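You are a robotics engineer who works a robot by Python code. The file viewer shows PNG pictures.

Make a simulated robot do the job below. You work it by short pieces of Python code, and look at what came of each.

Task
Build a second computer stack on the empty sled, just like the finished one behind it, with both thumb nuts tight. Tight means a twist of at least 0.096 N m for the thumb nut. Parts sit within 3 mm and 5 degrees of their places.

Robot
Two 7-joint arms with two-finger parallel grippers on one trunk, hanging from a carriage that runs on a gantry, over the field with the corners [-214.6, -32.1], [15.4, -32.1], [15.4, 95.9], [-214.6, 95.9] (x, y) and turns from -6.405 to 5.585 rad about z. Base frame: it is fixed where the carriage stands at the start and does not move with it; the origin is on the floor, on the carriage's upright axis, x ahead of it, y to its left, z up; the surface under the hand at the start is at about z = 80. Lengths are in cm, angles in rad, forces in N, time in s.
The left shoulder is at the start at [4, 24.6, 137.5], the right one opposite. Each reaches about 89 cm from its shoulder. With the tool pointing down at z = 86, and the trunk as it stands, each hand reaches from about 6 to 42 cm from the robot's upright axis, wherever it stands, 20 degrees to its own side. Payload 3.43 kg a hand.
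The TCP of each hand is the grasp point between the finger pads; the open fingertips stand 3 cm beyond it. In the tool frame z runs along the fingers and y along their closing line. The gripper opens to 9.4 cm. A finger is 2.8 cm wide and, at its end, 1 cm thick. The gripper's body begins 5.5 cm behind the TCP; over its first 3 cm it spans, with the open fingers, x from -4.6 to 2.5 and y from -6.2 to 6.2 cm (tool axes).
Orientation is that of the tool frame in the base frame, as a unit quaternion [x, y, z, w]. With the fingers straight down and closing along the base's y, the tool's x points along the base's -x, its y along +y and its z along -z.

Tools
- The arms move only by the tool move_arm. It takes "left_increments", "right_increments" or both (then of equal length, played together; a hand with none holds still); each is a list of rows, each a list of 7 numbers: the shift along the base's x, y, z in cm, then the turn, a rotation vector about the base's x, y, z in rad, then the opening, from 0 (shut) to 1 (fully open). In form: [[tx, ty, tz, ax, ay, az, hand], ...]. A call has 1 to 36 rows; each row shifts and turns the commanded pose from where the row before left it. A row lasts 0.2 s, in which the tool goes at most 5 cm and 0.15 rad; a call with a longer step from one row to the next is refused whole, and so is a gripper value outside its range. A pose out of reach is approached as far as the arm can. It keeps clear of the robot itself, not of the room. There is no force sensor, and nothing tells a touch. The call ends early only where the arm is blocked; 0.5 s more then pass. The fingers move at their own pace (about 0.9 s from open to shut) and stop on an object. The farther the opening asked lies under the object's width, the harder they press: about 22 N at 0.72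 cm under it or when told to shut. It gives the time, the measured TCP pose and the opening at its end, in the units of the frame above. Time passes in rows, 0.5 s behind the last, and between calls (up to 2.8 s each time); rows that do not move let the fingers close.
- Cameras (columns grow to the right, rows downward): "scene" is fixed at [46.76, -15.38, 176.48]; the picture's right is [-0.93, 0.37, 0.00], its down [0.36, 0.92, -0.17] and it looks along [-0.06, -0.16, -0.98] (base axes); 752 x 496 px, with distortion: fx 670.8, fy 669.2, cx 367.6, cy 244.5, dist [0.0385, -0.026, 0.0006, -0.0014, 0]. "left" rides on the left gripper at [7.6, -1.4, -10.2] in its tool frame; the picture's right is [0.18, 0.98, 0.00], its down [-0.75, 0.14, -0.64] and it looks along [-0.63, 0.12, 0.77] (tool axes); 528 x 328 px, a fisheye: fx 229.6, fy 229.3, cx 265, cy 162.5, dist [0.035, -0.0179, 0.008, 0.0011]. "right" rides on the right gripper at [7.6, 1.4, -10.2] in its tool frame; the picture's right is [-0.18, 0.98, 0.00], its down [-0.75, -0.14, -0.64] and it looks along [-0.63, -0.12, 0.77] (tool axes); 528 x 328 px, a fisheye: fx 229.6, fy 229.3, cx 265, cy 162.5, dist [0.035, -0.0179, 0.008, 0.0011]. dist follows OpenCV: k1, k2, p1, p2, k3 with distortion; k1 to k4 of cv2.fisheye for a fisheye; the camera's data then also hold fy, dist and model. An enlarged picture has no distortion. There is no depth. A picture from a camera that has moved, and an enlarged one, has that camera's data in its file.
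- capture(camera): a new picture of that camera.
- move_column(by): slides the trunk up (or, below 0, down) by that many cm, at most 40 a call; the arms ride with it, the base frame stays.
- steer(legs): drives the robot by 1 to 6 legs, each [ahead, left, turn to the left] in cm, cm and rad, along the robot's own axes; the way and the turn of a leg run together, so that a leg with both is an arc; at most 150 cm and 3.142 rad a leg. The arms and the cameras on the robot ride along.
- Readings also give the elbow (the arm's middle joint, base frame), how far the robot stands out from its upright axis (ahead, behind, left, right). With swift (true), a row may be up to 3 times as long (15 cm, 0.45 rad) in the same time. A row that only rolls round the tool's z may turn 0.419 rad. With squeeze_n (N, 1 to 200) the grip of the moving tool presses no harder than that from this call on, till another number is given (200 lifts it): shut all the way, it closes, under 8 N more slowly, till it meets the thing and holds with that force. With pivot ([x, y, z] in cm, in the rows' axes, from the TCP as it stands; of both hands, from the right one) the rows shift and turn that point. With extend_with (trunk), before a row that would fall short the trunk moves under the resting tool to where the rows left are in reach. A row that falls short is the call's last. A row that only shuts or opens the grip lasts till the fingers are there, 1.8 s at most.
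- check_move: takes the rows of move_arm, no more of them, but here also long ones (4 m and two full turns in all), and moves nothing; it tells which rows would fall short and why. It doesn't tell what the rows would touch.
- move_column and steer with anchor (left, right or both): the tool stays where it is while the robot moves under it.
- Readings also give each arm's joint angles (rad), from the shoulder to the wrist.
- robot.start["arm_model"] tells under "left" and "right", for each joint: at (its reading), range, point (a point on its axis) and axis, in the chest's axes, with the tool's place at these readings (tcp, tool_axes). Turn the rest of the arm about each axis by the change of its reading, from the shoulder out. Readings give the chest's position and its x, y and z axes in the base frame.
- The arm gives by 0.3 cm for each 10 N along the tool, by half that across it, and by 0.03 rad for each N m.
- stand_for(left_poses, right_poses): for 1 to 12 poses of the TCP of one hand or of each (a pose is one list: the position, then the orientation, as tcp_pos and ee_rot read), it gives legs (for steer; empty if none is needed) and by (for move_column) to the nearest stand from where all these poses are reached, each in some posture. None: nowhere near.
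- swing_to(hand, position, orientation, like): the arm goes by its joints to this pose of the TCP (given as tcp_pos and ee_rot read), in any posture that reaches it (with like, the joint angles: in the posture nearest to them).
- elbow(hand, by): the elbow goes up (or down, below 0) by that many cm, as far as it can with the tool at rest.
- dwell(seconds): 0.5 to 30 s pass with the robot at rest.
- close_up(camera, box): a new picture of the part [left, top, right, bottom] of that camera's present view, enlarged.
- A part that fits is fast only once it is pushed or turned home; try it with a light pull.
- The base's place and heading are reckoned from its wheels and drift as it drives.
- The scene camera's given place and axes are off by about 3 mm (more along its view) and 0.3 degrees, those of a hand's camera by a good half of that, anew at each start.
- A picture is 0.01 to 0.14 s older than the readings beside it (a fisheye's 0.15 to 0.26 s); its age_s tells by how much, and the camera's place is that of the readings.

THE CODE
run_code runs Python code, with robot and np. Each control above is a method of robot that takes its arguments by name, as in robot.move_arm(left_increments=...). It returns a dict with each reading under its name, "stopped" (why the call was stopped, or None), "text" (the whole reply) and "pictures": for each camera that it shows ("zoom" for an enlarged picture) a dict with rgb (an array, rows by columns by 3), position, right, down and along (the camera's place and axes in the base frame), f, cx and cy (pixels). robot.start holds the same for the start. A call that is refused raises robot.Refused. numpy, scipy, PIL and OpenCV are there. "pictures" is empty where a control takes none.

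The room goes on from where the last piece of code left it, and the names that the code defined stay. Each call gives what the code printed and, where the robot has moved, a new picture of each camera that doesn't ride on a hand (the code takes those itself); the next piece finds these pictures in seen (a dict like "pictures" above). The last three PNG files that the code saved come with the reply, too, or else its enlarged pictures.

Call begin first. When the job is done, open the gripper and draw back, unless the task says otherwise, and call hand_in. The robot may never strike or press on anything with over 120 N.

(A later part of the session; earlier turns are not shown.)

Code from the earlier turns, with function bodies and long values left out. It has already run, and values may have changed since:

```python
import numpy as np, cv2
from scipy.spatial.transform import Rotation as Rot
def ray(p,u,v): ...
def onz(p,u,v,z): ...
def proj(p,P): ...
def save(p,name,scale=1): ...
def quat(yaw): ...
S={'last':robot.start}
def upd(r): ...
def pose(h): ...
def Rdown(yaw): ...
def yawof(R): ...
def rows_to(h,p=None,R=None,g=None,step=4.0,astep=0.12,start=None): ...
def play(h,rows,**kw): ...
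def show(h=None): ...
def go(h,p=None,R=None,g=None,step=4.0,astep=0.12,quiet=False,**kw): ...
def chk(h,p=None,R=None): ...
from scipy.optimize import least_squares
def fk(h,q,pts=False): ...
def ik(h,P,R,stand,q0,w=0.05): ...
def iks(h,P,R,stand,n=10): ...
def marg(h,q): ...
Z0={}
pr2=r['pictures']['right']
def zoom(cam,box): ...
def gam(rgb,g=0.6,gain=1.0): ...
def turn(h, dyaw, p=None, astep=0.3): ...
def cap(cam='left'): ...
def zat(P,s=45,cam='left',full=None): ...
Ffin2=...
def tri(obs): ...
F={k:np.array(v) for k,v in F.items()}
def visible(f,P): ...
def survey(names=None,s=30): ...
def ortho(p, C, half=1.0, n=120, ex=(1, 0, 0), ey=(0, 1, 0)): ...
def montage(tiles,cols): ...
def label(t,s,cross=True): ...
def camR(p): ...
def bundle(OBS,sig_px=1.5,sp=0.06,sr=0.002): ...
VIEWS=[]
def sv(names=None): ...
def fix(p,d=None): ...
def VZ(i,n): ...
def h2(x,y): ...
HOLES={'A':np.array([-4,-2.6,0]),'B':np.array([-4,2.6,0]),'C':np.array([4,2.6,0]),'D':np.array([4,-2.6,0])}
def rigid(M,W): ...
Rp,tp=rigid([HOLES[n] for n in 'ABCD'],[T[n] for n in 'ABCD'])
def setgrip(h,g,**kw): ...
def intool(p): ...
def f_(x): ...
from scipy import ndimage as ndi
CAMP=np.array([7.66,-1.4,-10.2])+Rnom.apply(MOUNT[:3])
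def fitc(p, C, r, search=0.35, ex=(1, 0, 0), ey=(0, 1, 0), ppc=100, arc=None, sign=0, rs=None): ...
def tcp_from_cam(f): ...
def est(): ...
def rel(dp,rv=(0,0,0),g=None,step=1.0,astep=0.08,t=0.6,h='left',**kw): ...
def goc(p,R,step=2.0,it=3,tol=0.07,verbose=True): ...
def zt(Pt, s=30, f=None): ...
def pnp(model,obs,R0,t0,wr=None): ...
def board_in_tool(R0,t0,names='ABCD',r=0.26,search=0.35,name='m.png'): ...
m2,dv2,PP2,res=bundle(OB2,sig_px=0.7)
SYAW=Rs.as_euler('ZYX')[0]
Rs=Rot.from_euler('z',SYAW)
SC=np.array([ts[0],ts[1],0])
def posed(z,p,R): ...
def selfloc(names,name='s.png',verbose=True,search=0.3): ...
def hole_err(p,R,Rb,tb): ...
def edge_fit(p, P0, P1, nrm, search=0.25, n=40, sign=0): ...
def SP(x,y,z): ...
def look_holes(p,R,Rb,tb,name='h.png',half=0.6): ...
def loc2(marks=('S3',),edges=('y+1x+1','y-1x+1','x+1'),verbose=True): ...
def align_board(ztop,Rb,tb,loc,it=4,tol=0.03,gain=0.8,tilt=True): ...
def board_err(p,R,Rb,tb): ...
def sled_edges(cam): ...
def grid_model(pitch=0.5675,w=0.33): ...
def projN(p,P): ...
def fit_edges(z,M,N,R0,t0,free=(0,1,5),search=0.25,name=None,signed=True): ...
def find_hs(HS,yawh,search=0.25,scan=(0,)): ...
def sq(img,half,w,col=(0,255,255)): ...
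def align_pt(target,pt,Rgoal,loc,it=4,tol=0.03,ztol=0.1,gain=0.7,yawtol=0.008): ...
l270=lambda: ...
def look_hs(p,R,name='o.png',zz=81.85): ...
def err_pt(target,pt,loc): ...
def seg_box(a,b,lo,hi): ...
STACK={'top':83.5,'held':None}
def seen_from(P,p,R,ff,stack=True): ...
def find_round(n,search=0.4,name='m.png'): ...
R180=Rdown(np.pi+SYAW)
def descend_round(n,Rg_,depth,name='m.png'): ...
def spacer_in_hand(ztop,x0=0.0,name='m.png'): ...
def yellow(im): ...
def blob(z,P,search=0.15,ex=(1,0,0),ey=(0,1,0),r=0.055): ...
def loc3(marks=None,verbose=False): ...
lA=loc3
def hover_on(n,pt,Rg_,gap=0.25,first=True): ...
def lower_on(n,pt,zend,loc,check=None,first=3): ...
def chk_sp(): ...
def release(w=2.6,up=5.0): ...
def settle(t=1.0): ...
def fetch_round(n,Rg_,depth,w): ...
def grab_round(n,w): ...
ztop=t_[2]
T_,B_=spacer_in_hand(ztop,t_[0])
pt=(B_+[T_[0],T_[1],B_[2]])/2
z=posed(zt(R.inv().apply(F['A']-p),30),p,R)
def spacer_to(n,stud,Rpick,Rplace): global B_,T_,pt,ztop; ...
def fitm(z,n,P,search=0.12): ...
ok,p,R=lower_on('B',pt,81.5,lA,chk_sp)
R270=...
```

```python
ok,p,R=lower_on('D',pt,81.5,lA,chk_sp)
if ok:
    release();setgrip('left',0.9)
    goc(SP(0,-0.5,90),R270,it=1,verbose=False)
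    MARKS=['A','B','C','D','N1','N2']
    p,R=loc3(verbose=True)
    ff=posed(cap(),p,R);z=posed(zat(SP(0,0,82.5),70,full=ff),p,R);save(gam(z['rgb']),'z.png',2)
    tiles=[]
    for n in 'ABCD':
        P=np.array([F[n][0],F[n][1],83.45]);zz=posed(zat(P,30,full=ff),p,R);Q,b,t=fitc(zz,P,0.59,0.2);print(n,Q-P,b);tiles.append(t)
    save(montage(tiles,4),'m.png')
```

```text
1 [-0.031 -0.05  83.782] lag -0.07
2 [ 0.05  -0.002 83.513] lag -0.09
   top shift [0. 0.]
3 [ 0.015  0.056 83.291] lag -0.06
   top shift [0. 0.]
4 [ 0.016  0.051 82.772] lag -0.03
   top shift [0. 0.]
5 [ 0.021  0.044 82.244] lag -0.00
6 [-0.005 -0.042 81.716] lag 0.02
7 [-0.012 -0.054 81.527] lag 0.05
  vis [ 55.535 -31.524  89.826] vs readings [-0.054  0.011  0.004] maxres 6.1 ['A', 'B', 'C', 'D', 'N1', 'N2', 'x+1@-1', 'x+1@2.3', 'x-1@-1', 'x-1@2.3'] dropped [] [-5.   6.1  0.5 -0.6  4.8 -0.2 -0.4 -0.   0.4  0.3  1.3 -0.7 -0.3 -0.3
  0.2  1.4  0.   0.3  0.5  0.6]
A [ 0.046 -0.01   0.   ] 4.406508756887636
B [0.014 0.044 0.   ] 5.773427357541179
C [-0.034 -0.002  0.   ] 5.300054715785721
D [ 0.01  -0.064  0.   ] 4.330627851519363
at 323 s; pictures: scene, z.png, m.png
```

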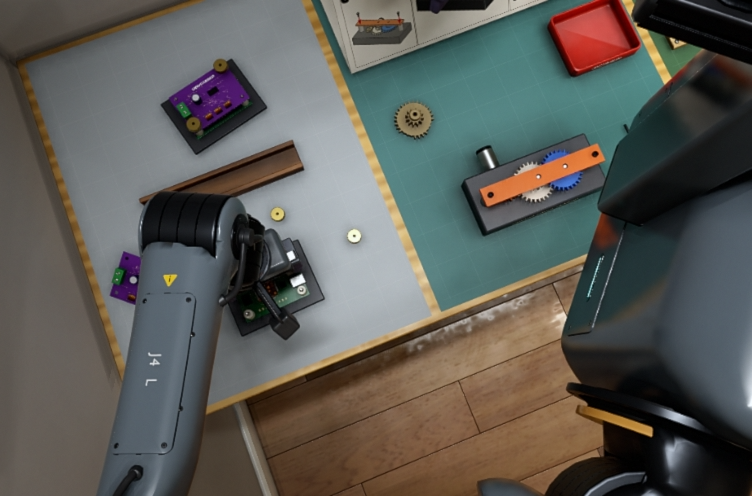

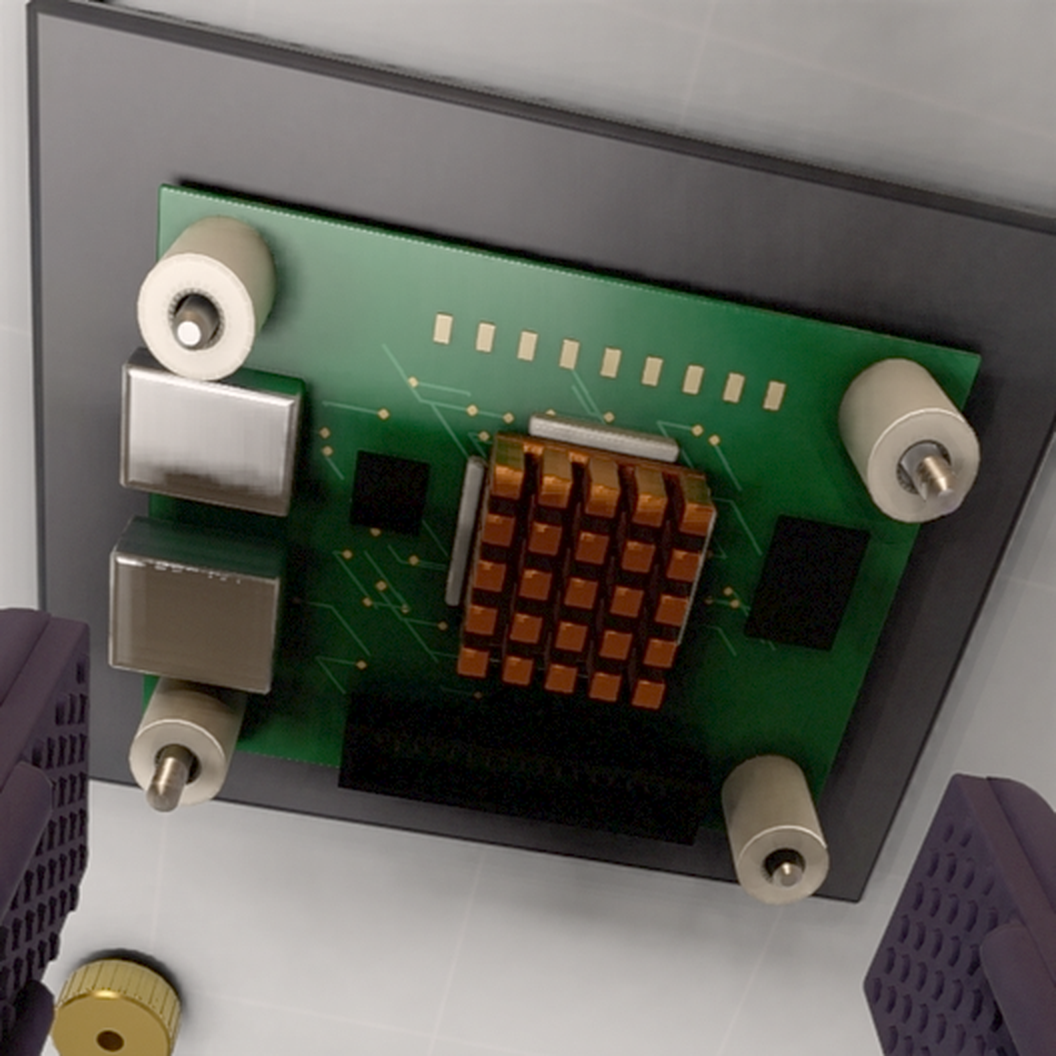

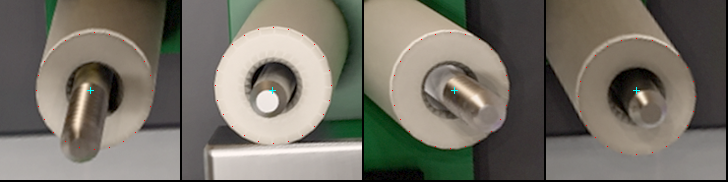

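```python
def hline(p,uv):
    d=ray(p,*uv);return np.array(p['position'])[:2],d[:2]/np.linalg.norm(d[:2])
def cross2(L):
    A=np.zeros((2,2));b=np.zeros(2)
    for o,d in L: M=np.eye(2)-np.outer(d,d);A+=M;b+=M@o
    return np.linalg.solve(A,b)
L=[hline(fix(Ffin2),h2(719,205)),hline(fix(Ffin2),h2(715,245)),hline(pr2,h2(215,455)),hline(pr2,h2(160,600))]
print(L,cross2(L))
zs=zoom('scene',[215,390,295,496]);save(gam(zs['rgb']),'a.png')
zr=zoom('right',[70,170,170,300]);save(gam(zr['rgb']),'b.png')
fr=cap('right');save(fr,'c.png',1.5)
```

```text
[(array([ 49.008, -38.843]), array([ 0.623, -0.782])), (array([ 49.008, -38.843]), array([ 0.628, -0.778])), (array([ 21.  , -55.47]), array([ 0.931, -0.366])), (array([ 21.  , -55.47]), array([ 0.933, -0.359]))] [ 81.074 -78.821]
at 323 s; pictures: a.png, b.png, c.png
```

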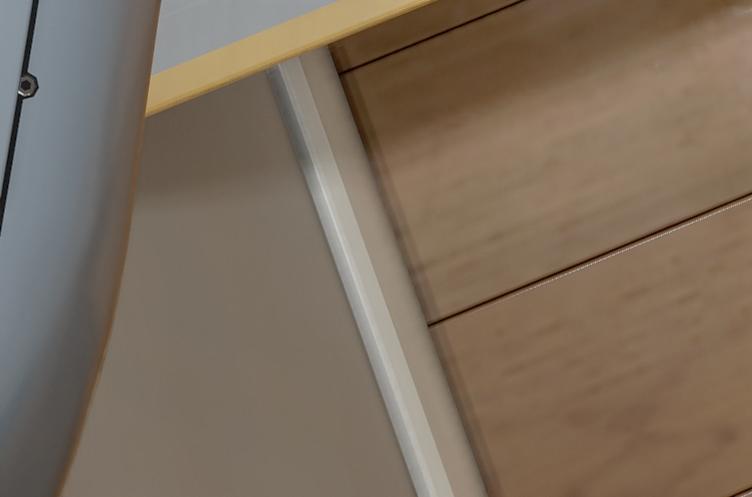

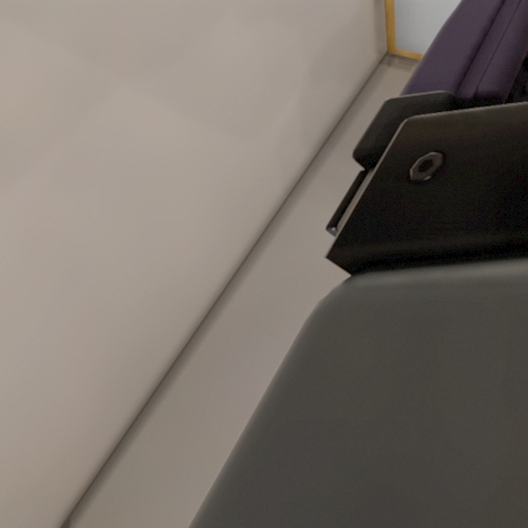

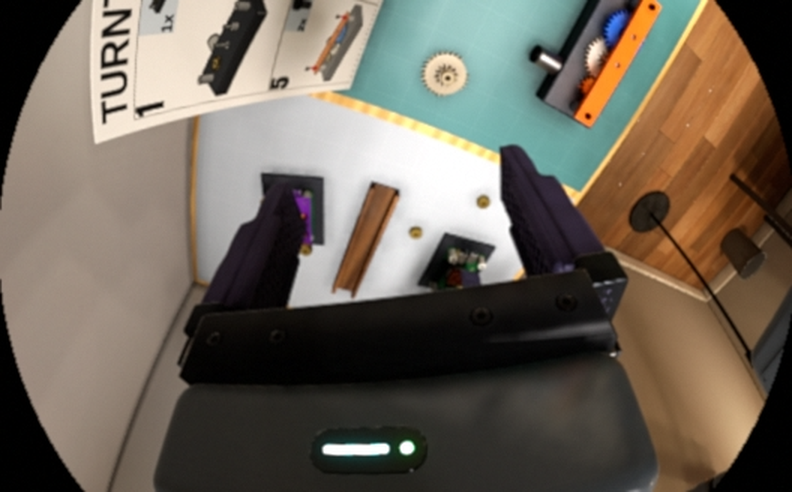

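```python
print('wall foot',onz(zs,329,47,0),onz(zs,490,496,0))
tp=np.array([71.428,-37.504,81.0]);CAPB=np.array([1.6,-0.4,0])
def purple_grasp(Rp,tp,lean,off=0.3,tiph=0.55,dz=0.0):
    Rt=Rp*Rot.from_euler('y',-lean)*Rdown(0)
    tip=tp+Rp.apply(CAPB+[0,0,tiph])
    return tip-Rt.apply([-off,0,3.0+dz]),Rt
cs=np.array([[x,y,z] for x in(-4.6,2.5) for y in(-6.2,6.2) for z in(-5.5,-8.5)]+[[0,0,-13.5],[0,0,-19],[7.6,-1.4,-10.2],[1.4,0,3],[-1.4,0,3]])
for lean in (0,12,16,20):
    P,Rt=purple_grasp(Rp,tp,np.radians(lean));W=P+Rt.apply(cs)
    q,e,o=ik('left',P,Rt,[15.39,-13.86,-0.745,128.5],[1.5,0.44,-2,1.2,-1.1,0.1,2.4],w=0.3)
    print(lean,P,'body max x %.1f'%W[:8,0].max(),'wrist',W[9],'cam',W[10],'tip corners',Rp.inv().apply(W[11:]-tp).round(2).tolist(),q,round(e,2),o[3],o[4])
    Ps,Rts=purple_grasp(Rs,SP(0,0,83.6),np.radians(lean))
    q,e,o=ik('left',Ps,Rts,[15.39,-13.86,-0.745,128.5],[1.5,0.44,-2,1.8,-1.1,0.1,-2.4],w=0.3);print('   at sled',q,round(e,2),o[3])
zp=zoom('scene',[92,244,212,324])
save(np.hstack([Z0['purple']['rgb'][:,:500],zp['rgb'][:,:500]]),'a.png')
```

```text
wall foot [ 79.28  -18.287   0.   ] [79.24   6.758  0.   ]
0 [ 72.795 -37.907  84.524] body max x 81.7 wrist [ 76.26  -33.916 102.775] cam [ 68.069 -31.738  94.692] tip corners [[-0.1, -0.4, 0.55], [2.7, -0.4, 0.55]] [ 1.31   0.539 -1.706  1.08  -1.075  0.165  2.143] 0.0 [ 66.703  -7.677 120.18 ] [ 76.459 -32.609 110.476]
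   at sled [ 1.619  0.508 -2.126  1.853 -1.046 -0.1   -2.61 ] 0.0 [ 67.361  -9.047 128.344]
12 [ 72.309 -37.525  84.4  ] body max x 80.0 wrist [ 72.738 -31.005 102.241] cam [ 65.79 -30.44  92.83] tip corners [[-0.06, -0.4, 0.2], [2.68, -0.4, 0.78]] [ 1.106  0.694 -1.414  1.342 -1.    -0.186  2.121] 0.0 [ 66.677  -1.433 116.382] [ 74.277 -27.937 109.261]
   at sled [ 1.655  0.365 -2.2    1.907 -1.117 -0.269 -2.407] 0.0 [ 65.566 -13.437 129.398]
16 [ 72.148 -37.409  84.331] body max x 79.5 wrist [ 71.554 -30.104 101.861] cam [ 65.082 -30.096  92.1  ] tip corners [[-0.03, -0.4, 0.08], [2.66, -0.4, 0.85]] [ 1.009  0.725 -1.298  1.409 -0.971 -0.296  2.082] 0.0 [ 66.07    0.37  114.634] [ 73.441 -26.444 108.502]
   at sled [ 1.668  0.301 -2.234  1.916 -1.142 -0.309 -2.327] 0.0 [ 64.571 -15.292 129.786]
20 [ 71.988 -37.299  84.25 ] body max x 79.0 wrist [ 70.375 -29.245 101.382] cam [ 64.405 -29.798  91.321] tip corners [[0.0, -0.4, -0.03], [2.63, -0.4, 0.93]] [ 0.891  0.742 -1.162  1.469 -0.939 -0.405  2.021] 0.0 [ 65.067   2.073 112.544] [ 72.552 -24.941 107.53 ]
   at sled [ 1.679  0.229 -2.272  1.92  -1.169 -0.341 -2.242] 0.0 [ 63.332 -17.277 130.126]
at 323 s; pictures: a.png
```

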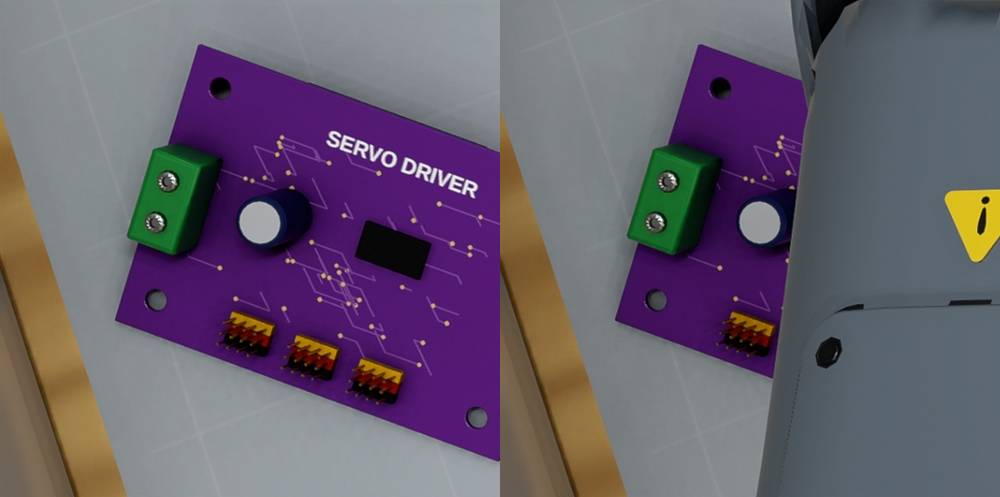

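```python
LEAN=np.radians(15)
setgrip('left',0.3)
P,Rt=purple_grasp(Rp,tp,LEAN,0.05,0.6,dz=6.0);print(P)
rel([0,0,2.5],step=1.3,t=0)
goc([64,-34,93],Rt,step=2.5,it=1);show('left')
goc(P,Rt,step=1.5,it=1);show('left')
p,R=est();R0=R.inv()*Rp;t0=R.inv().apply(tp-p)
f=cap();save(f,'l.png',1.5)
z=zt(t0,85,f);v=cv2.resize(gam(z['rgb']),None,fx=2,fy=2,interpolation=cv2.INTER_CUBIC)
for M in list(HOLES.values())+[CAPB+[0,0,1.5]]:
    u=proj(z,R0.apply(M)+t0);cv2.drawMarker(v,(int(u[0]*2+.5),int(u[1]*2+.5)),(0,255,255),cv2.MARKER_CROSS,12,1)
save(v,'z.png');ZP1=posed(z,p,R)
```

```text
[ 72.283 -35.327  90.023]
at [ 64.118 -34.025  93.001] err [ 0.118 -0.025  0.001] rot err deg [ 0.291 -0.228 -0.205]
left [ 64.13 -34.06  92.95] yaw -37.54 z [0.019, -0.37, -0.929] w 2.86 q [1.452, 0.862, -1.775, 1.894, -0.935, -0.246, 2.564] elb [68.88, 2.77, 125.42] t 328.3
at [ 72.367 -35.317  90.036] err [0.084 0.011 0.013] rot err deg [-0.131  0.061 -0.179]
left [ 72.34 -35.25  90.1 ] yaw -37.36 z [0.015, -0.376, -0.926] w 2.86 q [1.45, 0.819, -1.82, 1.593, -0.846, -0.079, 2.363] elb [68.58, 1.67, 124.61] t 330.6
at 331 s; pictures: scene, l.png, z.png
```

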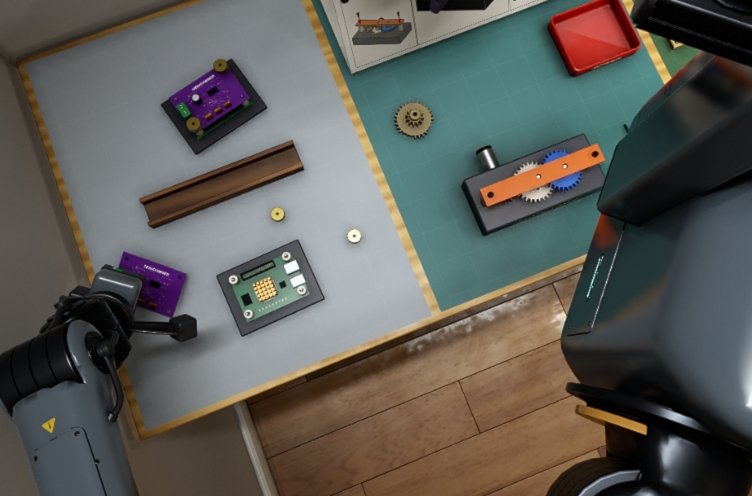

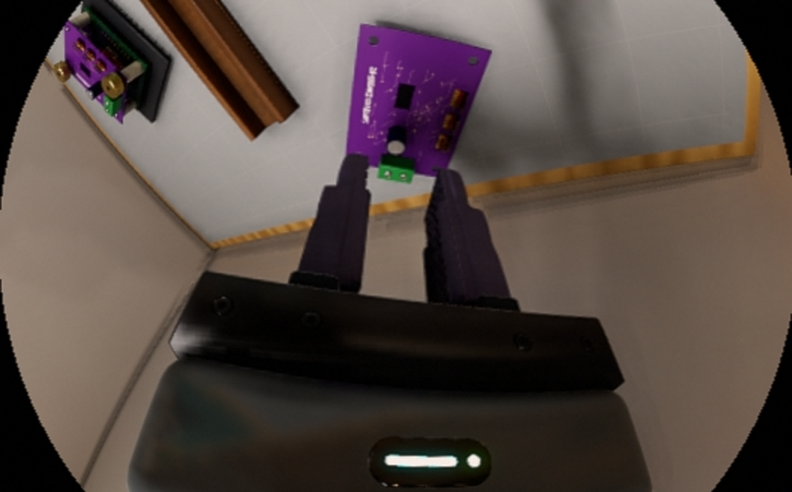

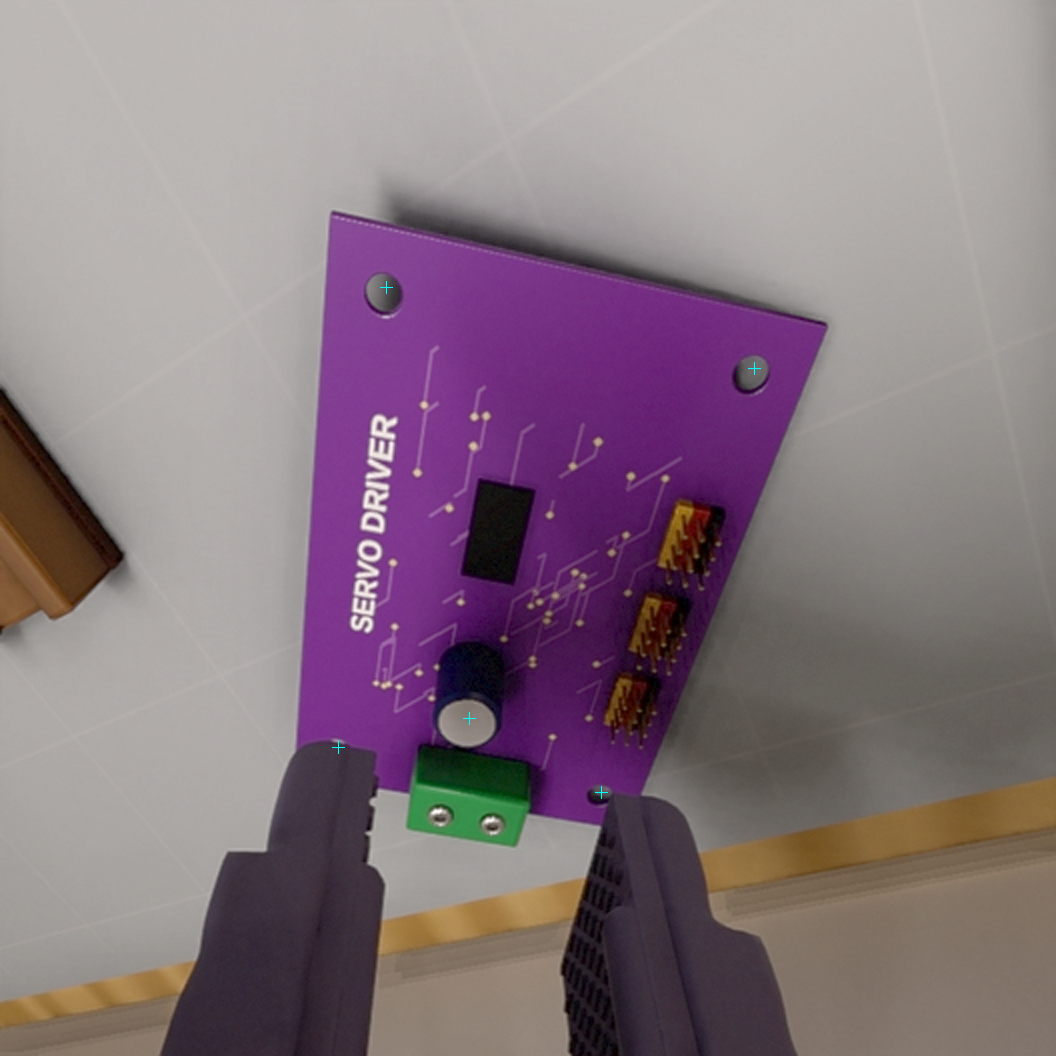

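```python
b11=fix(VIEWS[11]['z']['PC'],dv2[11]);R0,t0=Rp,tp
for it in range(2):
    obs=[]
    for n in 'ABCD':
        P_,b,t=fitc(b11,R0.apply(HOLES[n])+t0,0.26,0.12,R0.apply([1,0,0]),R0.apply([0,1,0]));obs.append((b11,proj(b11,P_)))
    R0,t0,e=pnp([HOLES[n] for n in 'ABCD'],obs,R0,t0)
print(R0.as_euler('ZYX',degrees=True),t0,e)
PT=gam(ortho(b11,t0,5.5,1101,R0.apply([1,0,0]),R0.apply([0,1,0])))
y=PT[...,1].astype(np.float32);d=cv2.GaussianBlur(y,(0,0),3.3)-cv2.GaussianBlur(y,(0,0),7.2)
mx=(d==ndi.maximum_filter(d,9))&(d>12)&(PT[...,0].astype(int)>PT[...,2].astype(int)+8)
blob.kind='p';PD=[]
for j,i in zip(*np.nonzero(mx)):
    q=np.array([(i-550)/100,(550-j)/100,0])
    if abs(q[0])<3.2 and -2.2<q[1]<1.9:
        Q,b=blob(b11,t0+R0.apply(q),0.04,R0.apply([1,0,0]),R0.apply([0,1,0]));PD.append(R0.inv().apply(Q-t0))
PD=np.array(PD);dd=np.linalg.norm(PD[:,None]-PD[None],axis=2)+9*np.eye(len(PD));PD=PD[dd.min(1)>0.3];print(PD[:,:2].round(2).tolist())
v=PT.copy()
for q in PD: cv2.circle(v,(int(round(550+q[0]*100)),int(round(550-q[1]*100))),12,(0,255,0),1)
save(v[180:920],'o.png')
```

```text
[-41.454  -0.068 -15.997] [ 71.427 -37.531  80.962] 0.029211945908689314
[[-2.35, 1.89], [-0.38, 1.89], [1.07, 1.74], [-1.35, 1.57], [-1.02, 1.43], [-2.28, 1.37], [2.79, 1.36], [0.33, 1.25], [-2.68, 0.75], [-2.25, 0.47], [-1.43, 0.31], [0.91, 0.05], [0.36, -0.8], [1.72, -1.01], [-2.24, -1.05], [-1.22, -1.26], [1.91, -1.3], [-1.68, -1.82], [1.07, -1.84], [-2.68, -1.86], [-0.12, -2.01]]
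at 331 s; pictures: o.png
```

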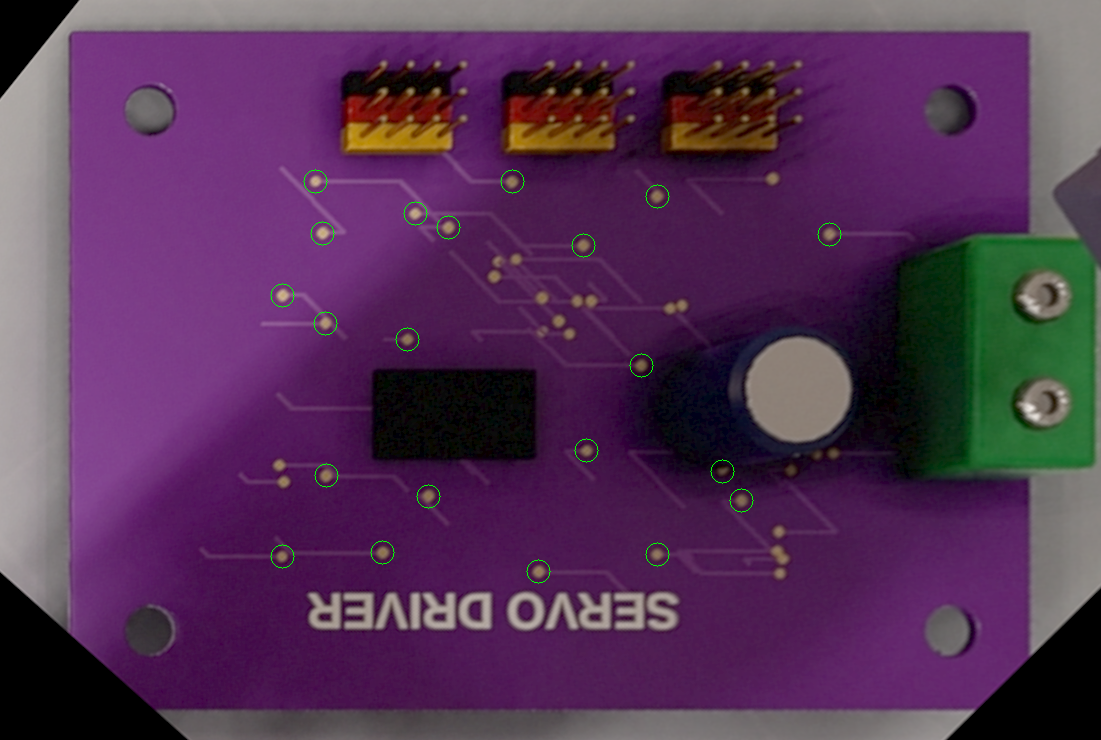

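```python
def finger_free(Pt,m=0.0):
    w=S['last']['left_width']/2
    for s in (1,-1):
        for (z0,z1,t) in ((0.4,3.05,1.15),(-6,0.6,1.9)):
            ys=sorted((s*(w-0.3-m),s*(w+t+m)))
            if seg_box(CAMP,Pt,(-1.6-m,ys[0],z0),(1.6+m,ys[1],z1)): return False
    return True
def purple_in_tool(R0,t0,holes='ABCD',search=0.25,name='m.png',verbose=True,dots=True):
    f=cap();hs=[n for n in holes if finger_free(R0.apply(HOLES[n])+t0,0.25)]
    zs={n:zt(R0.apply(HOLES[n])+t0,30,f) for n in hs}
    zd=[zt(R0.apply(c)+t0,34,f) for c in ([-1.6,1.1,0],[-1.6,-1.3,0],[1,0,0])]
    blob.kind='p'
    for it in range(3):
        ex,ey=R0.apply([1,0,0]),R0.apply([0,1,0]);obs=[];M=[];tiles=[]
        for n in hs:
            P_,b,t=fitc(zs[n],R0.apply(HOLES[n])+t0,0.26,search if it==0 else 0.08,ex,ey);obs.append((zs[n],proj(zs[n],P_)));M.append(HOLES[n]);tiles.append(label(t,n,False))
        cb=R0.inv().apply(CAMP-t0)
        for q in (PD if dots else []):
            Q=R0.apply(q)+t0
            if not finger_free(Q,0.1) or seg_box(cb,q,(0.85,-1.15,0),(2.3,0.35,1.55)): continue
            z=min(zd,key=lambda z:np.abs(proj(z,Q)-264).max())
            if np.abs(proj(z,Q)-264).max()>235: continue
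            Q2,b=blob(z,Q,min(search,0.16) if it==0 else 0.07,ex,ey)
            if b>5: obs.append((z,proj(z,Q2)));M.append(q)
        def f_(x):
            R=Rot.from_rotvec(x[:3])*R0
            return np.concatenate([proj(p,R.apply(m_)+x[3:])-uv for m_,(p,uv) in zip(M,obs)])
        s=least_squares(f_,np.r_[0,0,0,t0],loss='soft_l1',f_scale=0.7);R0=Rot.from_rotvec(s.x[:3])*R0;t0=s.x[3:]
    if name and tiles: save(montage(tiles,len(tiles)),name)
    if verbose: print('purple in tool',t0,'rot vs nominal',np.degrees((R0*RPN.inv()).as_rotvec()),'n',len(M),'med/max px %.2f %.2f'%(np.median(np.abs(s.fun)),np.abs(s.fun).max()))
    return R0,t0
RPN=(Rot.from_euler('y',-LEAN)*Rdown(0)).inv()
def approach_purple(dz,it=2):
    global Rp,tp
    for k in range(it+1):
        p,R=est();Rq,tq=purple_in_tool(R.inv()*Rp,R.inv().apply(tp-p))
        Pg,Rg_=purple_grasp(R*Rq,p+R.apply(tq),LEAN,0.05,0.6,dz=dz)
        d=Pg-p;rv=(Rg_*R.inv()).as_rotvec();print('  need',d,np.degrees(rv))
        if k==it or (k>0 and np.abs(d).max()<0.09): break
        rv*=np.abs(rv)>0.006
        rel(d*(1 if k==0 else 0.7),rv*0.7,step=0.7,t=0.5)
    return Rq,tq
Rq,tq=approach_purple(2.0,1);show('left')
save(gam(zt(tq,85)['rgb']),'z.png',1.5)
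```

```text
purple in tool [1.631 0.342 9.188] rot vs nominal [-0.286  0.306 -0.12 ] n 21 med/max px 0.05 0.39
  need [ 0.049 -1.604 -3.701] [0.414 0.096 0.098]
purple in tool [1.545 0.439 5.061] rot vs nominal [-0.088 -0.527 -0.039] n 18 med/max px 0.08 0.52
  need [0.064 0.032 0.116] [-0.268 -0.416  0.203]
left [ 72.41 -36.92  86.25] yaw -37.46 z [0.009, -0.369, -0.929] w 2.86 q [1.381, 0.735, -1.826, 1.475, -0.801, -0.077, 2.33] elb [68.27, -0.99, 122.24] t 332.8
at 333 s; pictures: scene, m.png, z.png
```

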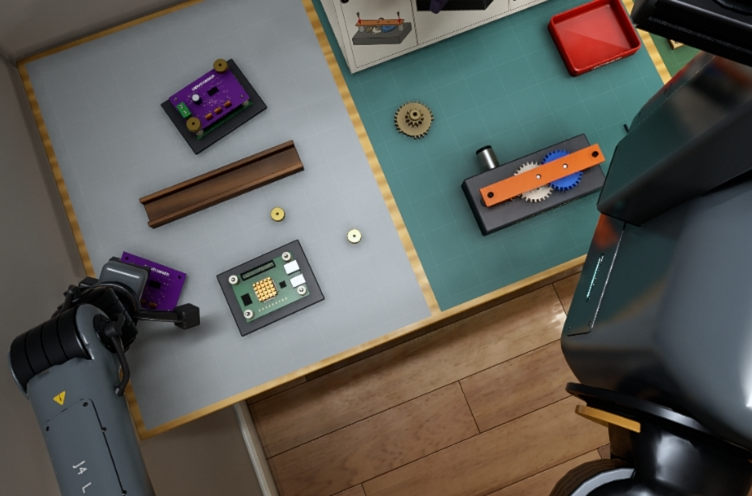

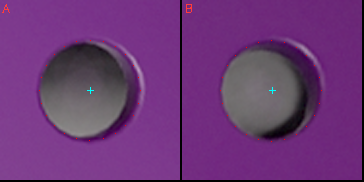

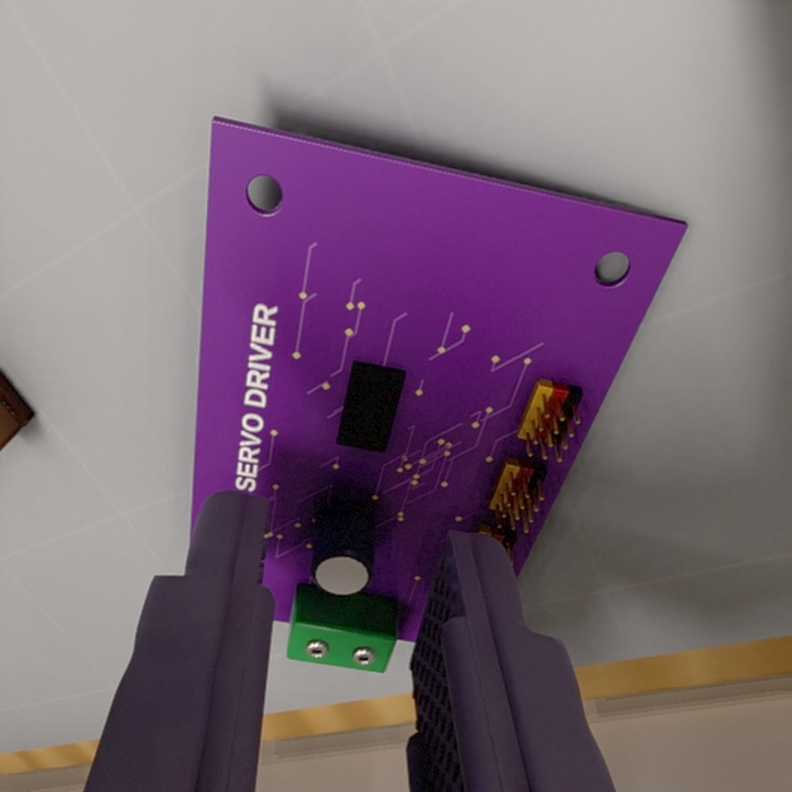

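```python
setgrip('left',0.245)
Rq,tq=approach_purple(0.0,3);show('left')
print('fingertip corners on the board',Rq.inv().apply(np.array([[1.4,0,3],[-1.4,0,3]])-tq))
save(gam(zt(tq,85)['rgb']),'a.png',1.3)
setgrip('left',0.17);setgrip('left',0.06);settle(0.5);show('left')
setgrip('left',0.0);settle(0.5);show('left')
Rq,tq=purple_in_tool(Rq,tq)
save(gam(zt(tq,85)['rgb']),'z.png',1.3)
```

```text
purple in tool [1.546 0.426 5.08 ] rot vs nominal [-0.113 -0.5   -0.044] n 17 med/max px 0.12 0.32
  need [ 0.093 -0.73  -1.754] [-0.233 -0.41   0.207]
purple in tool [1.6   0.446 3.213] rot vs nominal [ 0.172 -0.077 -0.157] n 16 med/max px 0.08 0.55
  need [ 0.076 -0.001 -0.045] [-0.185  0.104  0.124]
left [ 72.39 -37.71  84.46] yaw -37.45 z [0.02, -0.368, -0.929] w 2.28 q [1.347, 0.702, -1.827, 1.426, -0.77, -0.086, 2.311] elb [68.25, -2.16, 121.14] t 335.2
fingertip corners on the board [[ 0.138 -0.447  0.255]
 [ 2.843 -0.455  0.977]]
left [ 72.38 -37.72  84.46] yaw -37.45 z [0.02, -0.368, -0.929] w 1.09 q [1.347, 0.7, -1.827, 1.426, -0.77, -0.086, 2.311] elb [68.11, -2.14, 121.16] t 337.4
left [ 72.39 -37.72  84.45] yaw -37.43 z [0.019, -0.37, -0.929] w 1.07 q [1.347, 0.7, -1.827, 1.426, -0.77, -0.086, 2.311] elb [67.98, -2.36, 121.23] t 338.5
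purple in tool [1.593 0.414 3.21 ] rot vs nominal [ 0.001 -0.136  0.078] n 15 med/max px 0.09 0.78
at 339 s; pictures: scene, a.png, m.png, z.png
```

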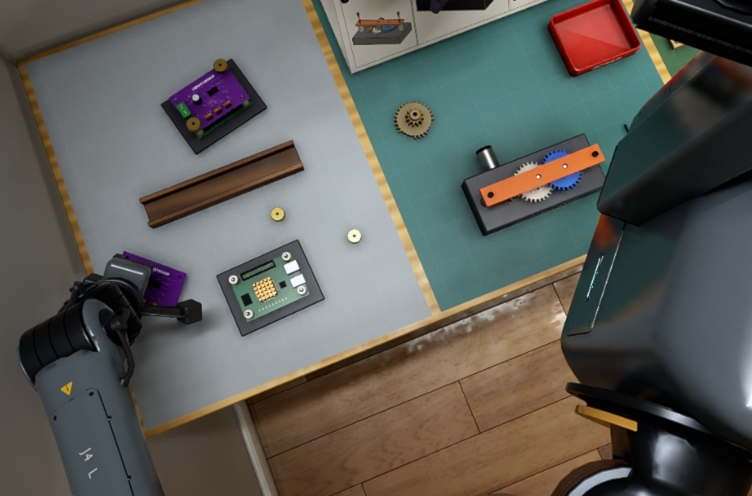

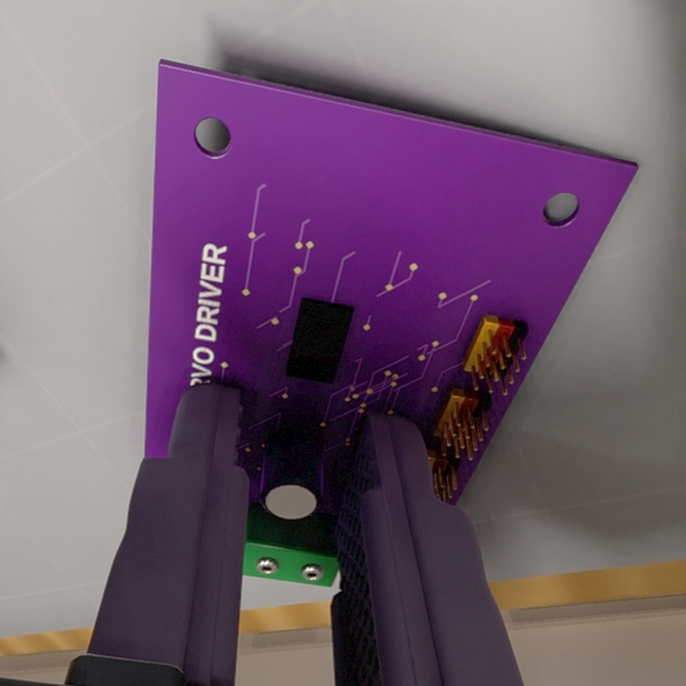

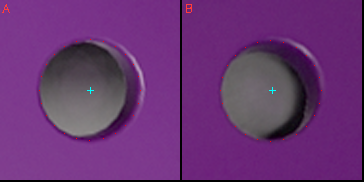

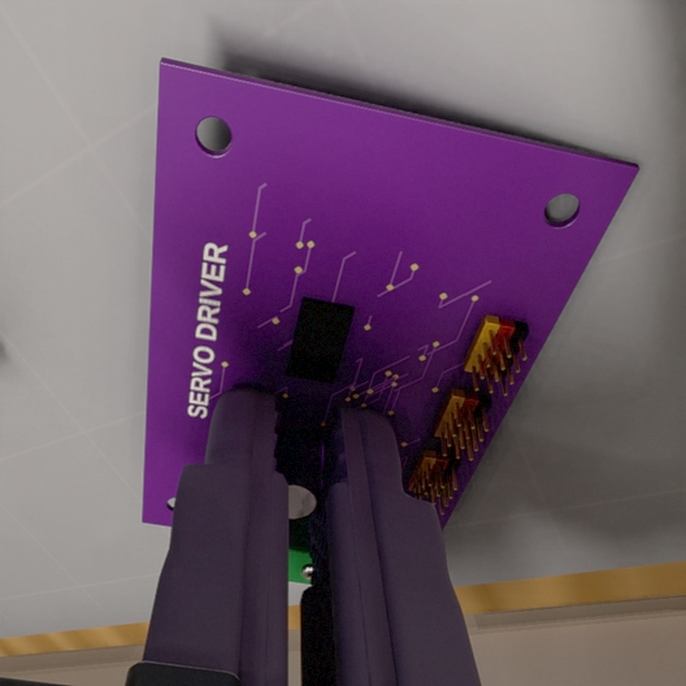

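```python
rel([-0.1,0,0.5],step=0.15,t=1.0)
R1,t1=purple_in_tool(Rq,tq)
if np.linalg.norm(t1-tq)<0.15:
    rel([-1.5,0,1.5],step=0.5,t=1.5);R1,t1=purple_in_tool(R1,t1)
    if np.linalg.norm(t1-tq)<0.2:
        rel([-3,1,5],step=0.8,t=1.0);R1,t1=purple_in_tool(R1,t1);show('left')
save(cap(),'l.png',1.5)
```

```text
purple in tool [1.594 0.412 3.209] rot vs nominal [ 0.089 -0.081  0.114] n 15 med/max px 0.10 0.75
purple in tool [1.594 0.413 3.21 ] rot vs nominal [ 0.064 -0.085  0.111] n 15 med/max px 0.09 0.80
purple in tool [1.593 0.414 3.212] rot vs nominal [ 0.039 -0.121  0.107] n 15 med/max px 0.11 0.79
left [ 67.82 -36.61  91.62] yaw -37.45 z [0.02, -0.368, -0.929] w 1.07 q [1.456, 0.791, -1.789, 1.712, -0.906, -0.164, 2.484] elb [68.94, 0.56, 124.81] t 346.7
at 347 s; pictures: scene, m.png, l.png
```

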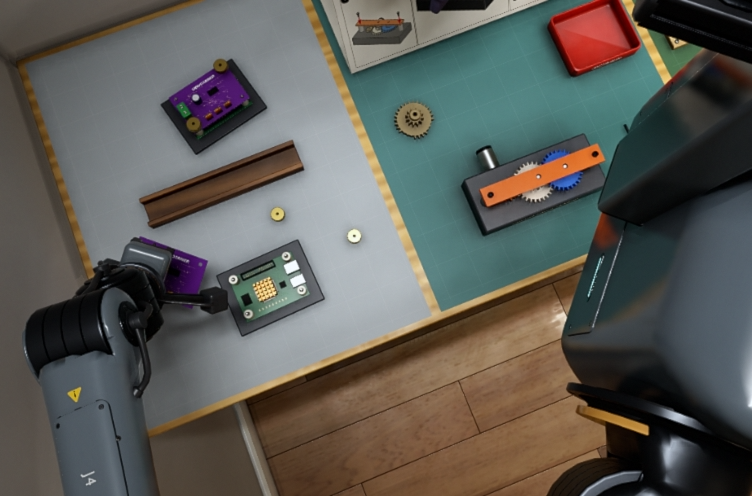

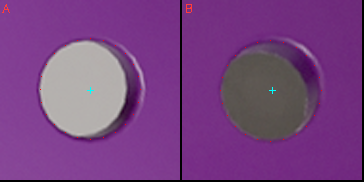

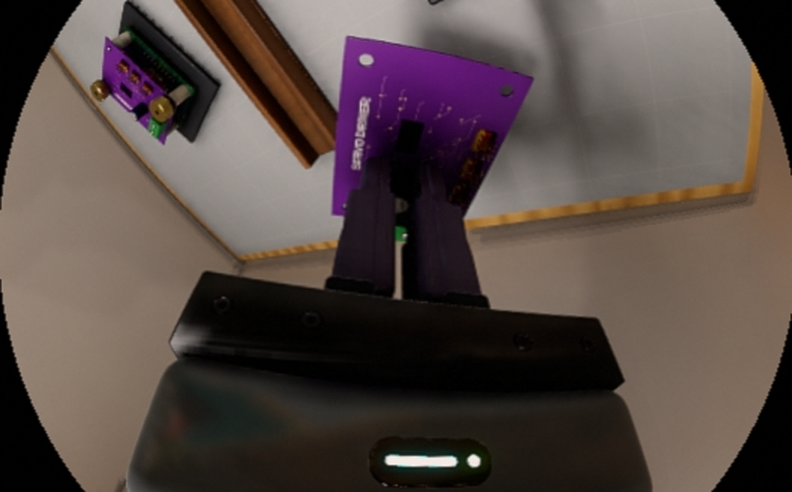

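```python
Rq,tq=R1,t1
p,R=est()
rel(np.array([62,-34,95])-p,(Rdown(np.radians(-41))*R.inv()).as_rotvec(),step=1.0,astep=0.05);show('left')
turn('left',np.radians(-316),astep=0.15)
Rq,tq=purple_in_tool(Rq,tq)
def tcp_for(ztop,Rq,tq,dx=0,dy=0):
    Rg_=Rs*Rq.inv();return SP(dx,dy,ztop)-Rg_.apply(tq),Rg_
Pg,Rg_=tcp_for(89.0,Rq,tq)
p,R=est();rel(Pg-p,(Rg_*R.inv()).as_rotvec(),step=0.9,astep=0.05);show('left')
Rq,tq=purple_in_tool(Rq,tq)
save(cap(),'l.png',2)
```

```text
left [ 62.01 -34.02  94.79] yaw -40.75 z [0.001, 0.002, -1.0] w 1.07 q [1.607, 0.571, -1.838, 1.726, -1.323, -0.009, 2.754] elb [67.97, -6.99, 128.75] t 349.3
left [ 62.02 -34.07  94.68] yaw 3.09 z [-0.0, 0.004, -1.0] w 1.07 q [1.906, 0.44, -2.279, 1.785, -0.967, 0.185, -2.62] elb [65.77, -9.84, 136.83] t 357.3
purple in tool [1.598 0.413 3.203] rot vs nominal [ 0.069 -0.118  0.186] n 15 med/max px 0.12 0.74
left [ 56.36 -31.27  92.62] yaw 2.89 z [0.256, 0.012, -0.967] w 1.07 q [1.84, 0.316, -2.244, 2.012, -1.129, -0.175, -2.29] elb [64.3, -14.35, 135.67] t 359.9
purple in tool [1.598 0.416 3.212] rot vs nominal [-0.12   0.078  0.058] n 15 med/max px 0.16 0.72
at 360 s; pictures: scene, m.png, l.png
```

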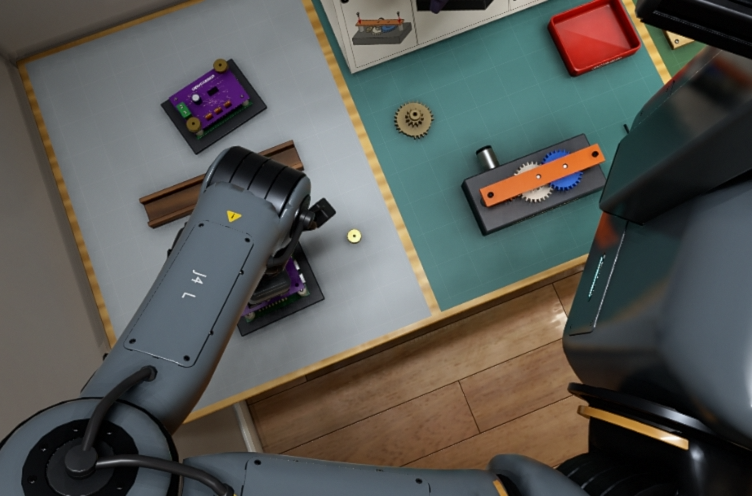

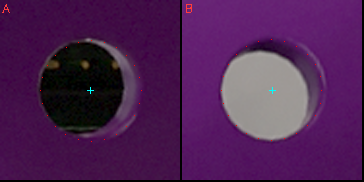

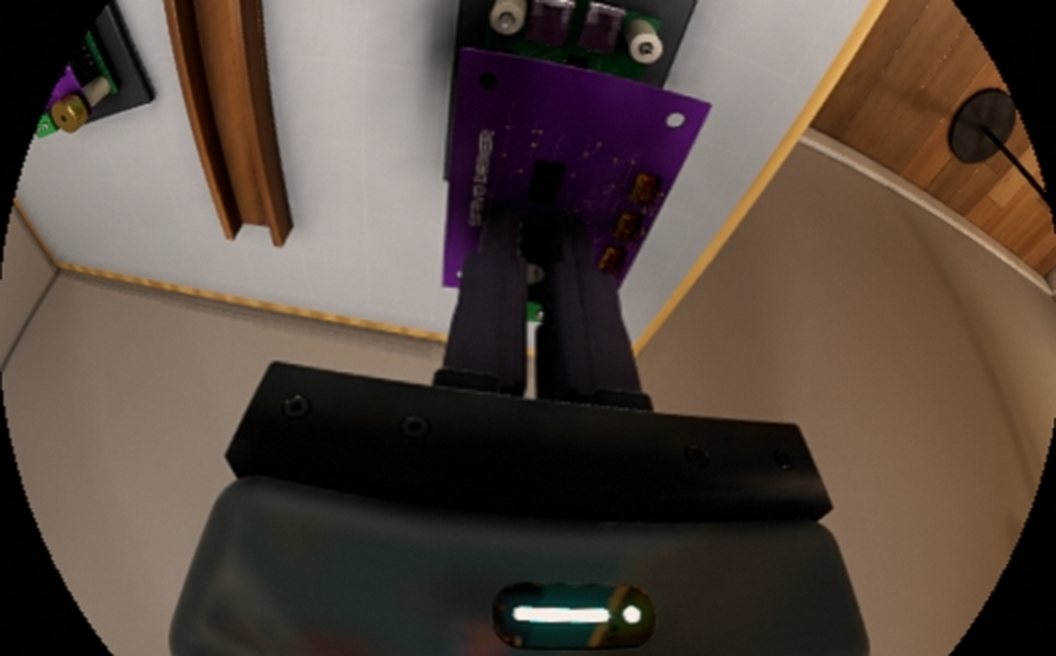

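```python
def purple_hides(P,p,R):
    a=Rq.inv().apply(CAMP-tq);b=Rq.inv().apply(R.inv().apply(P-p)-tq);return seg_box(a,b,(-4.85,-3.45,-0.2),(4.85,3.45,0.02))
FOOT={}
def fit_foot(z,P,search):
    c=Rs.inv().apply(z['position']-P);a=np.arctan2(c[1],c[0])
    return fitc(z,P,0.59,search,Rs.apply([1,0,0]),Rs.apply([0,1,0]),arc=(a-1.35,a+1.35))
def locP(verbose=False,tips=False):
    p0,R0=est();f=cap();ff=posed(f,p0,R0)
    E={f'y{sy:+d}':(SP(-6.1,sy*4.777,80.6),SP(-4.3,sy*4.777,80.6),sy*Rs.apply([0,1,0])) for sy in (1,-1)}
    pts={n:F[n] for n in 'AB'} if tips else dict(FOOT)
    zs={n:zat(pts[n],30,full=ff) for n in pts}
    for e in E: zs[e]=zat((E[e][0]+E[e][1])/2,30,full=ff)
    p,R=p0,R0
    for it in range(2):
        obs={};tiles=[]
        for n in pts:
            z=posed(zs[n],p,R)
            P,b,t=fitm(z,n,F[n],0.22 if it==0 else 0.08) if tips else fit_foot(z,pts[n],0.22 if it==0 else 0.08)
            obs[n]=proj(z,P);tiles.append(label(t,f'{n} {b:.1f}',False))
        for e in E:
            z=posed(zs[e],p,R);a,b,r=edge_fit(z,*E[e],0.3 if it==0 else 0.12,sign=1)
            if r<0.008 and abs(a-b)<0.06: obs[e]=(proj(z,E[e][0]+a*E[e][2]),proj(z,E[e][1]+b*E[e][2]))
        def f_(x):
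            R=Rot.from_rotvec(x[3:])*R0;r=[]
            for n in obs:
                z=posed(zs[n],p0+x[:3],R)
                if n in pts: r+=list((onz(z,*obs[n],pts[n][2])-pts[n])[:2]/0.015)
                else:
                    for k in (0,1): r.append((onz(z,*obs[n][k],E[n][k][2])-E[n][k])@E[n][2]/0.012)
            return np.r_[r,x[:3]/0.1,x[3:]/0.0015]
        s=least_squares(f_,np.zeros(6),loss='soft_l1');p=p0+s.x[:3];R=Rot.from_rotvec(s.x[3:])*R0
    locP.tiles=tiles;mx=np.abs(s.fun[:-6]).max()
    if verbose or mx>3: print('  vis',p,'vs readings',s.x[:3],np.degrees(s.x[3:]),list(obs),s.fun[:-6].round(1))
    return p,R
p,R=locP(True,tips=True);tiles=list(locP.tiles)
ff=posed(cap(),p,R)
for n in 'AB':
    P=np.array([F[n][0],F[n][1],81.47]);z=posed(zat(P,30,full=ff),p,R);Q,b,t=fit_foot(z,P,0.15);FOOT['f'+n]=Q;print(n,Q-P,b);tiles.append(t)
save(montage(tiles,4),'m.png')
E,rv=hole_err(p,R,Rq,tq)
save(gam(zat(SP(-4,0,82),65,full=ff)['rgb']),'z.png',1.5)
```

```text
vis [ 56.317 -31.232  92.65 ] vs readings [-0.013 -0.01  -0.013] [-0.005 -0.002 -0.004] ['A', 'B', 'y+1'] [ 0.2  0.  -0.2 -0.2  0.3 -0.1]
A [0.037 0.014 0.   ] 7.257737419431742
B [0.014 0.073 0.   ] 4.146996140434796
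holes minus studs (xy) and top z
 [[ 0.04   0.008 89.147]
 [ 0.036  0.007 89.154]
 [ 0.035  0.014 89.122]
 [ 0.039  0.014 89.115]] turn needed deg [-0.065 -0.231 -0.045]
at 360 s; pictures: m.png, z.png
```

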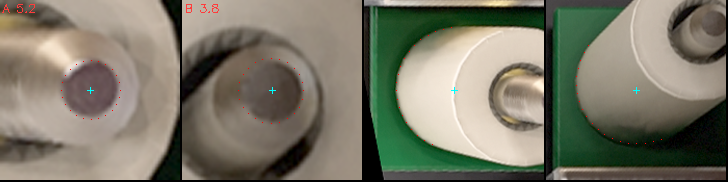

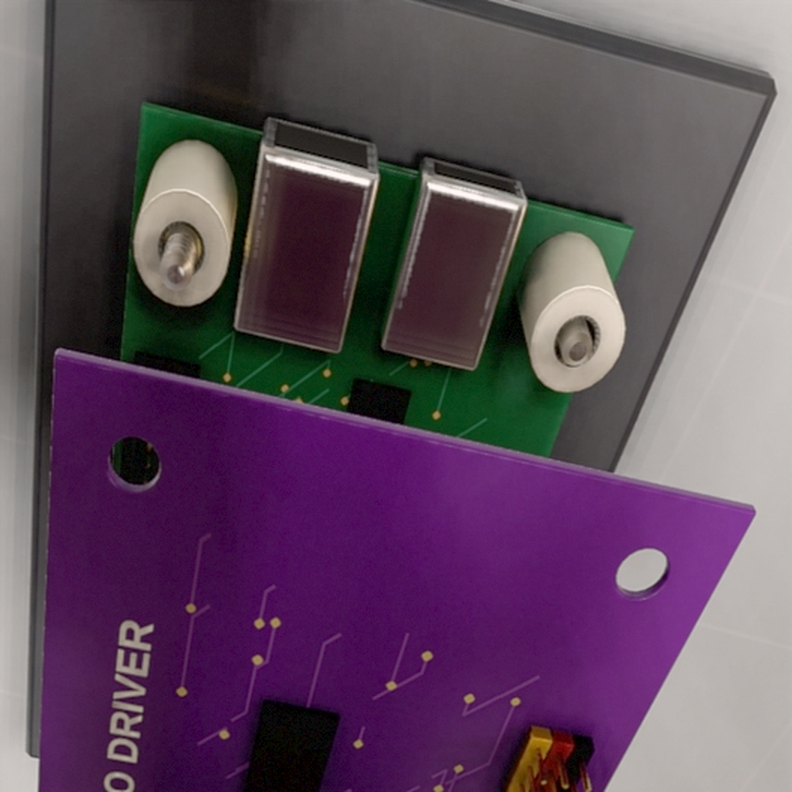

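```python
p,R=align_board(87.2,Rq,tq,lambda:locP(tips=False),it=1)
print(locP(True,tips=True)[0]-locP(True)[0])
p,R=align_board(84.85,Rq,tq,locP,it=5,tol=0.05,gain=0.55)
Rq2,tq2=purple_in_tool(Rq,tq,search=0.1,name=None)
E,rv=hole_err(p,R,Rq,tq)
save(montage(locP.tiles,2),'m.png')
look_holes(p,R,Rq,tq)
```

```text
0 need [-0.039 -0.013 -1.929] turn [-0.066 -0.231 -0.054]
1 need [ 0.078 -0.025  0.137] turn [ 0.012 -0.265 -0.004]
  vis [ 56.195 -31.221  90.6  ] vs readings [-0.047 -0.014 -0.134] [-0.02  -0.006  0.009] ['A', 'B', 'y+1'] [ 0.1 -0.2  0.  -0.3  0.5 -0. ]
  vis [ 56.203 -31.212  90.578] vs readings [-0.038 -0.006 -0.156] [-0.013 -0.005  0.017] ['fA', 'fB', 'y+1'] [-0.1 -0.2  0.2 -0.5  0.5  0. ]
[-0.008 -0.008  0.022]
0 need [ 0.077 -0.025 -2.212] turn [ 0.011 -0.265 -0.001]
1 need [ 0.078 -0.107  0.103] turn [-0.039 -0.272 -0.023]
2 need [ 0.029  0.019 -0.011] turn [ 0.036 -0.216 -0.055]
purple in tool [1.598 0.415 3.211] rot vs nominal [-0.076  0.047  0.076] n 15 med/max px 0.15 1.41
holes minus studs (xy) and top z
 [[-0.026 -0.023 84.877]
 [-0.031 -0.023 84.875]
 [-0.031 -0.016 84.845]
 [-0.026 -0.015 84.847]] turn needed deg [ 0.036 -0.216 -0.055]
at 365 s; pictures: scene, m.png, h.png
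```

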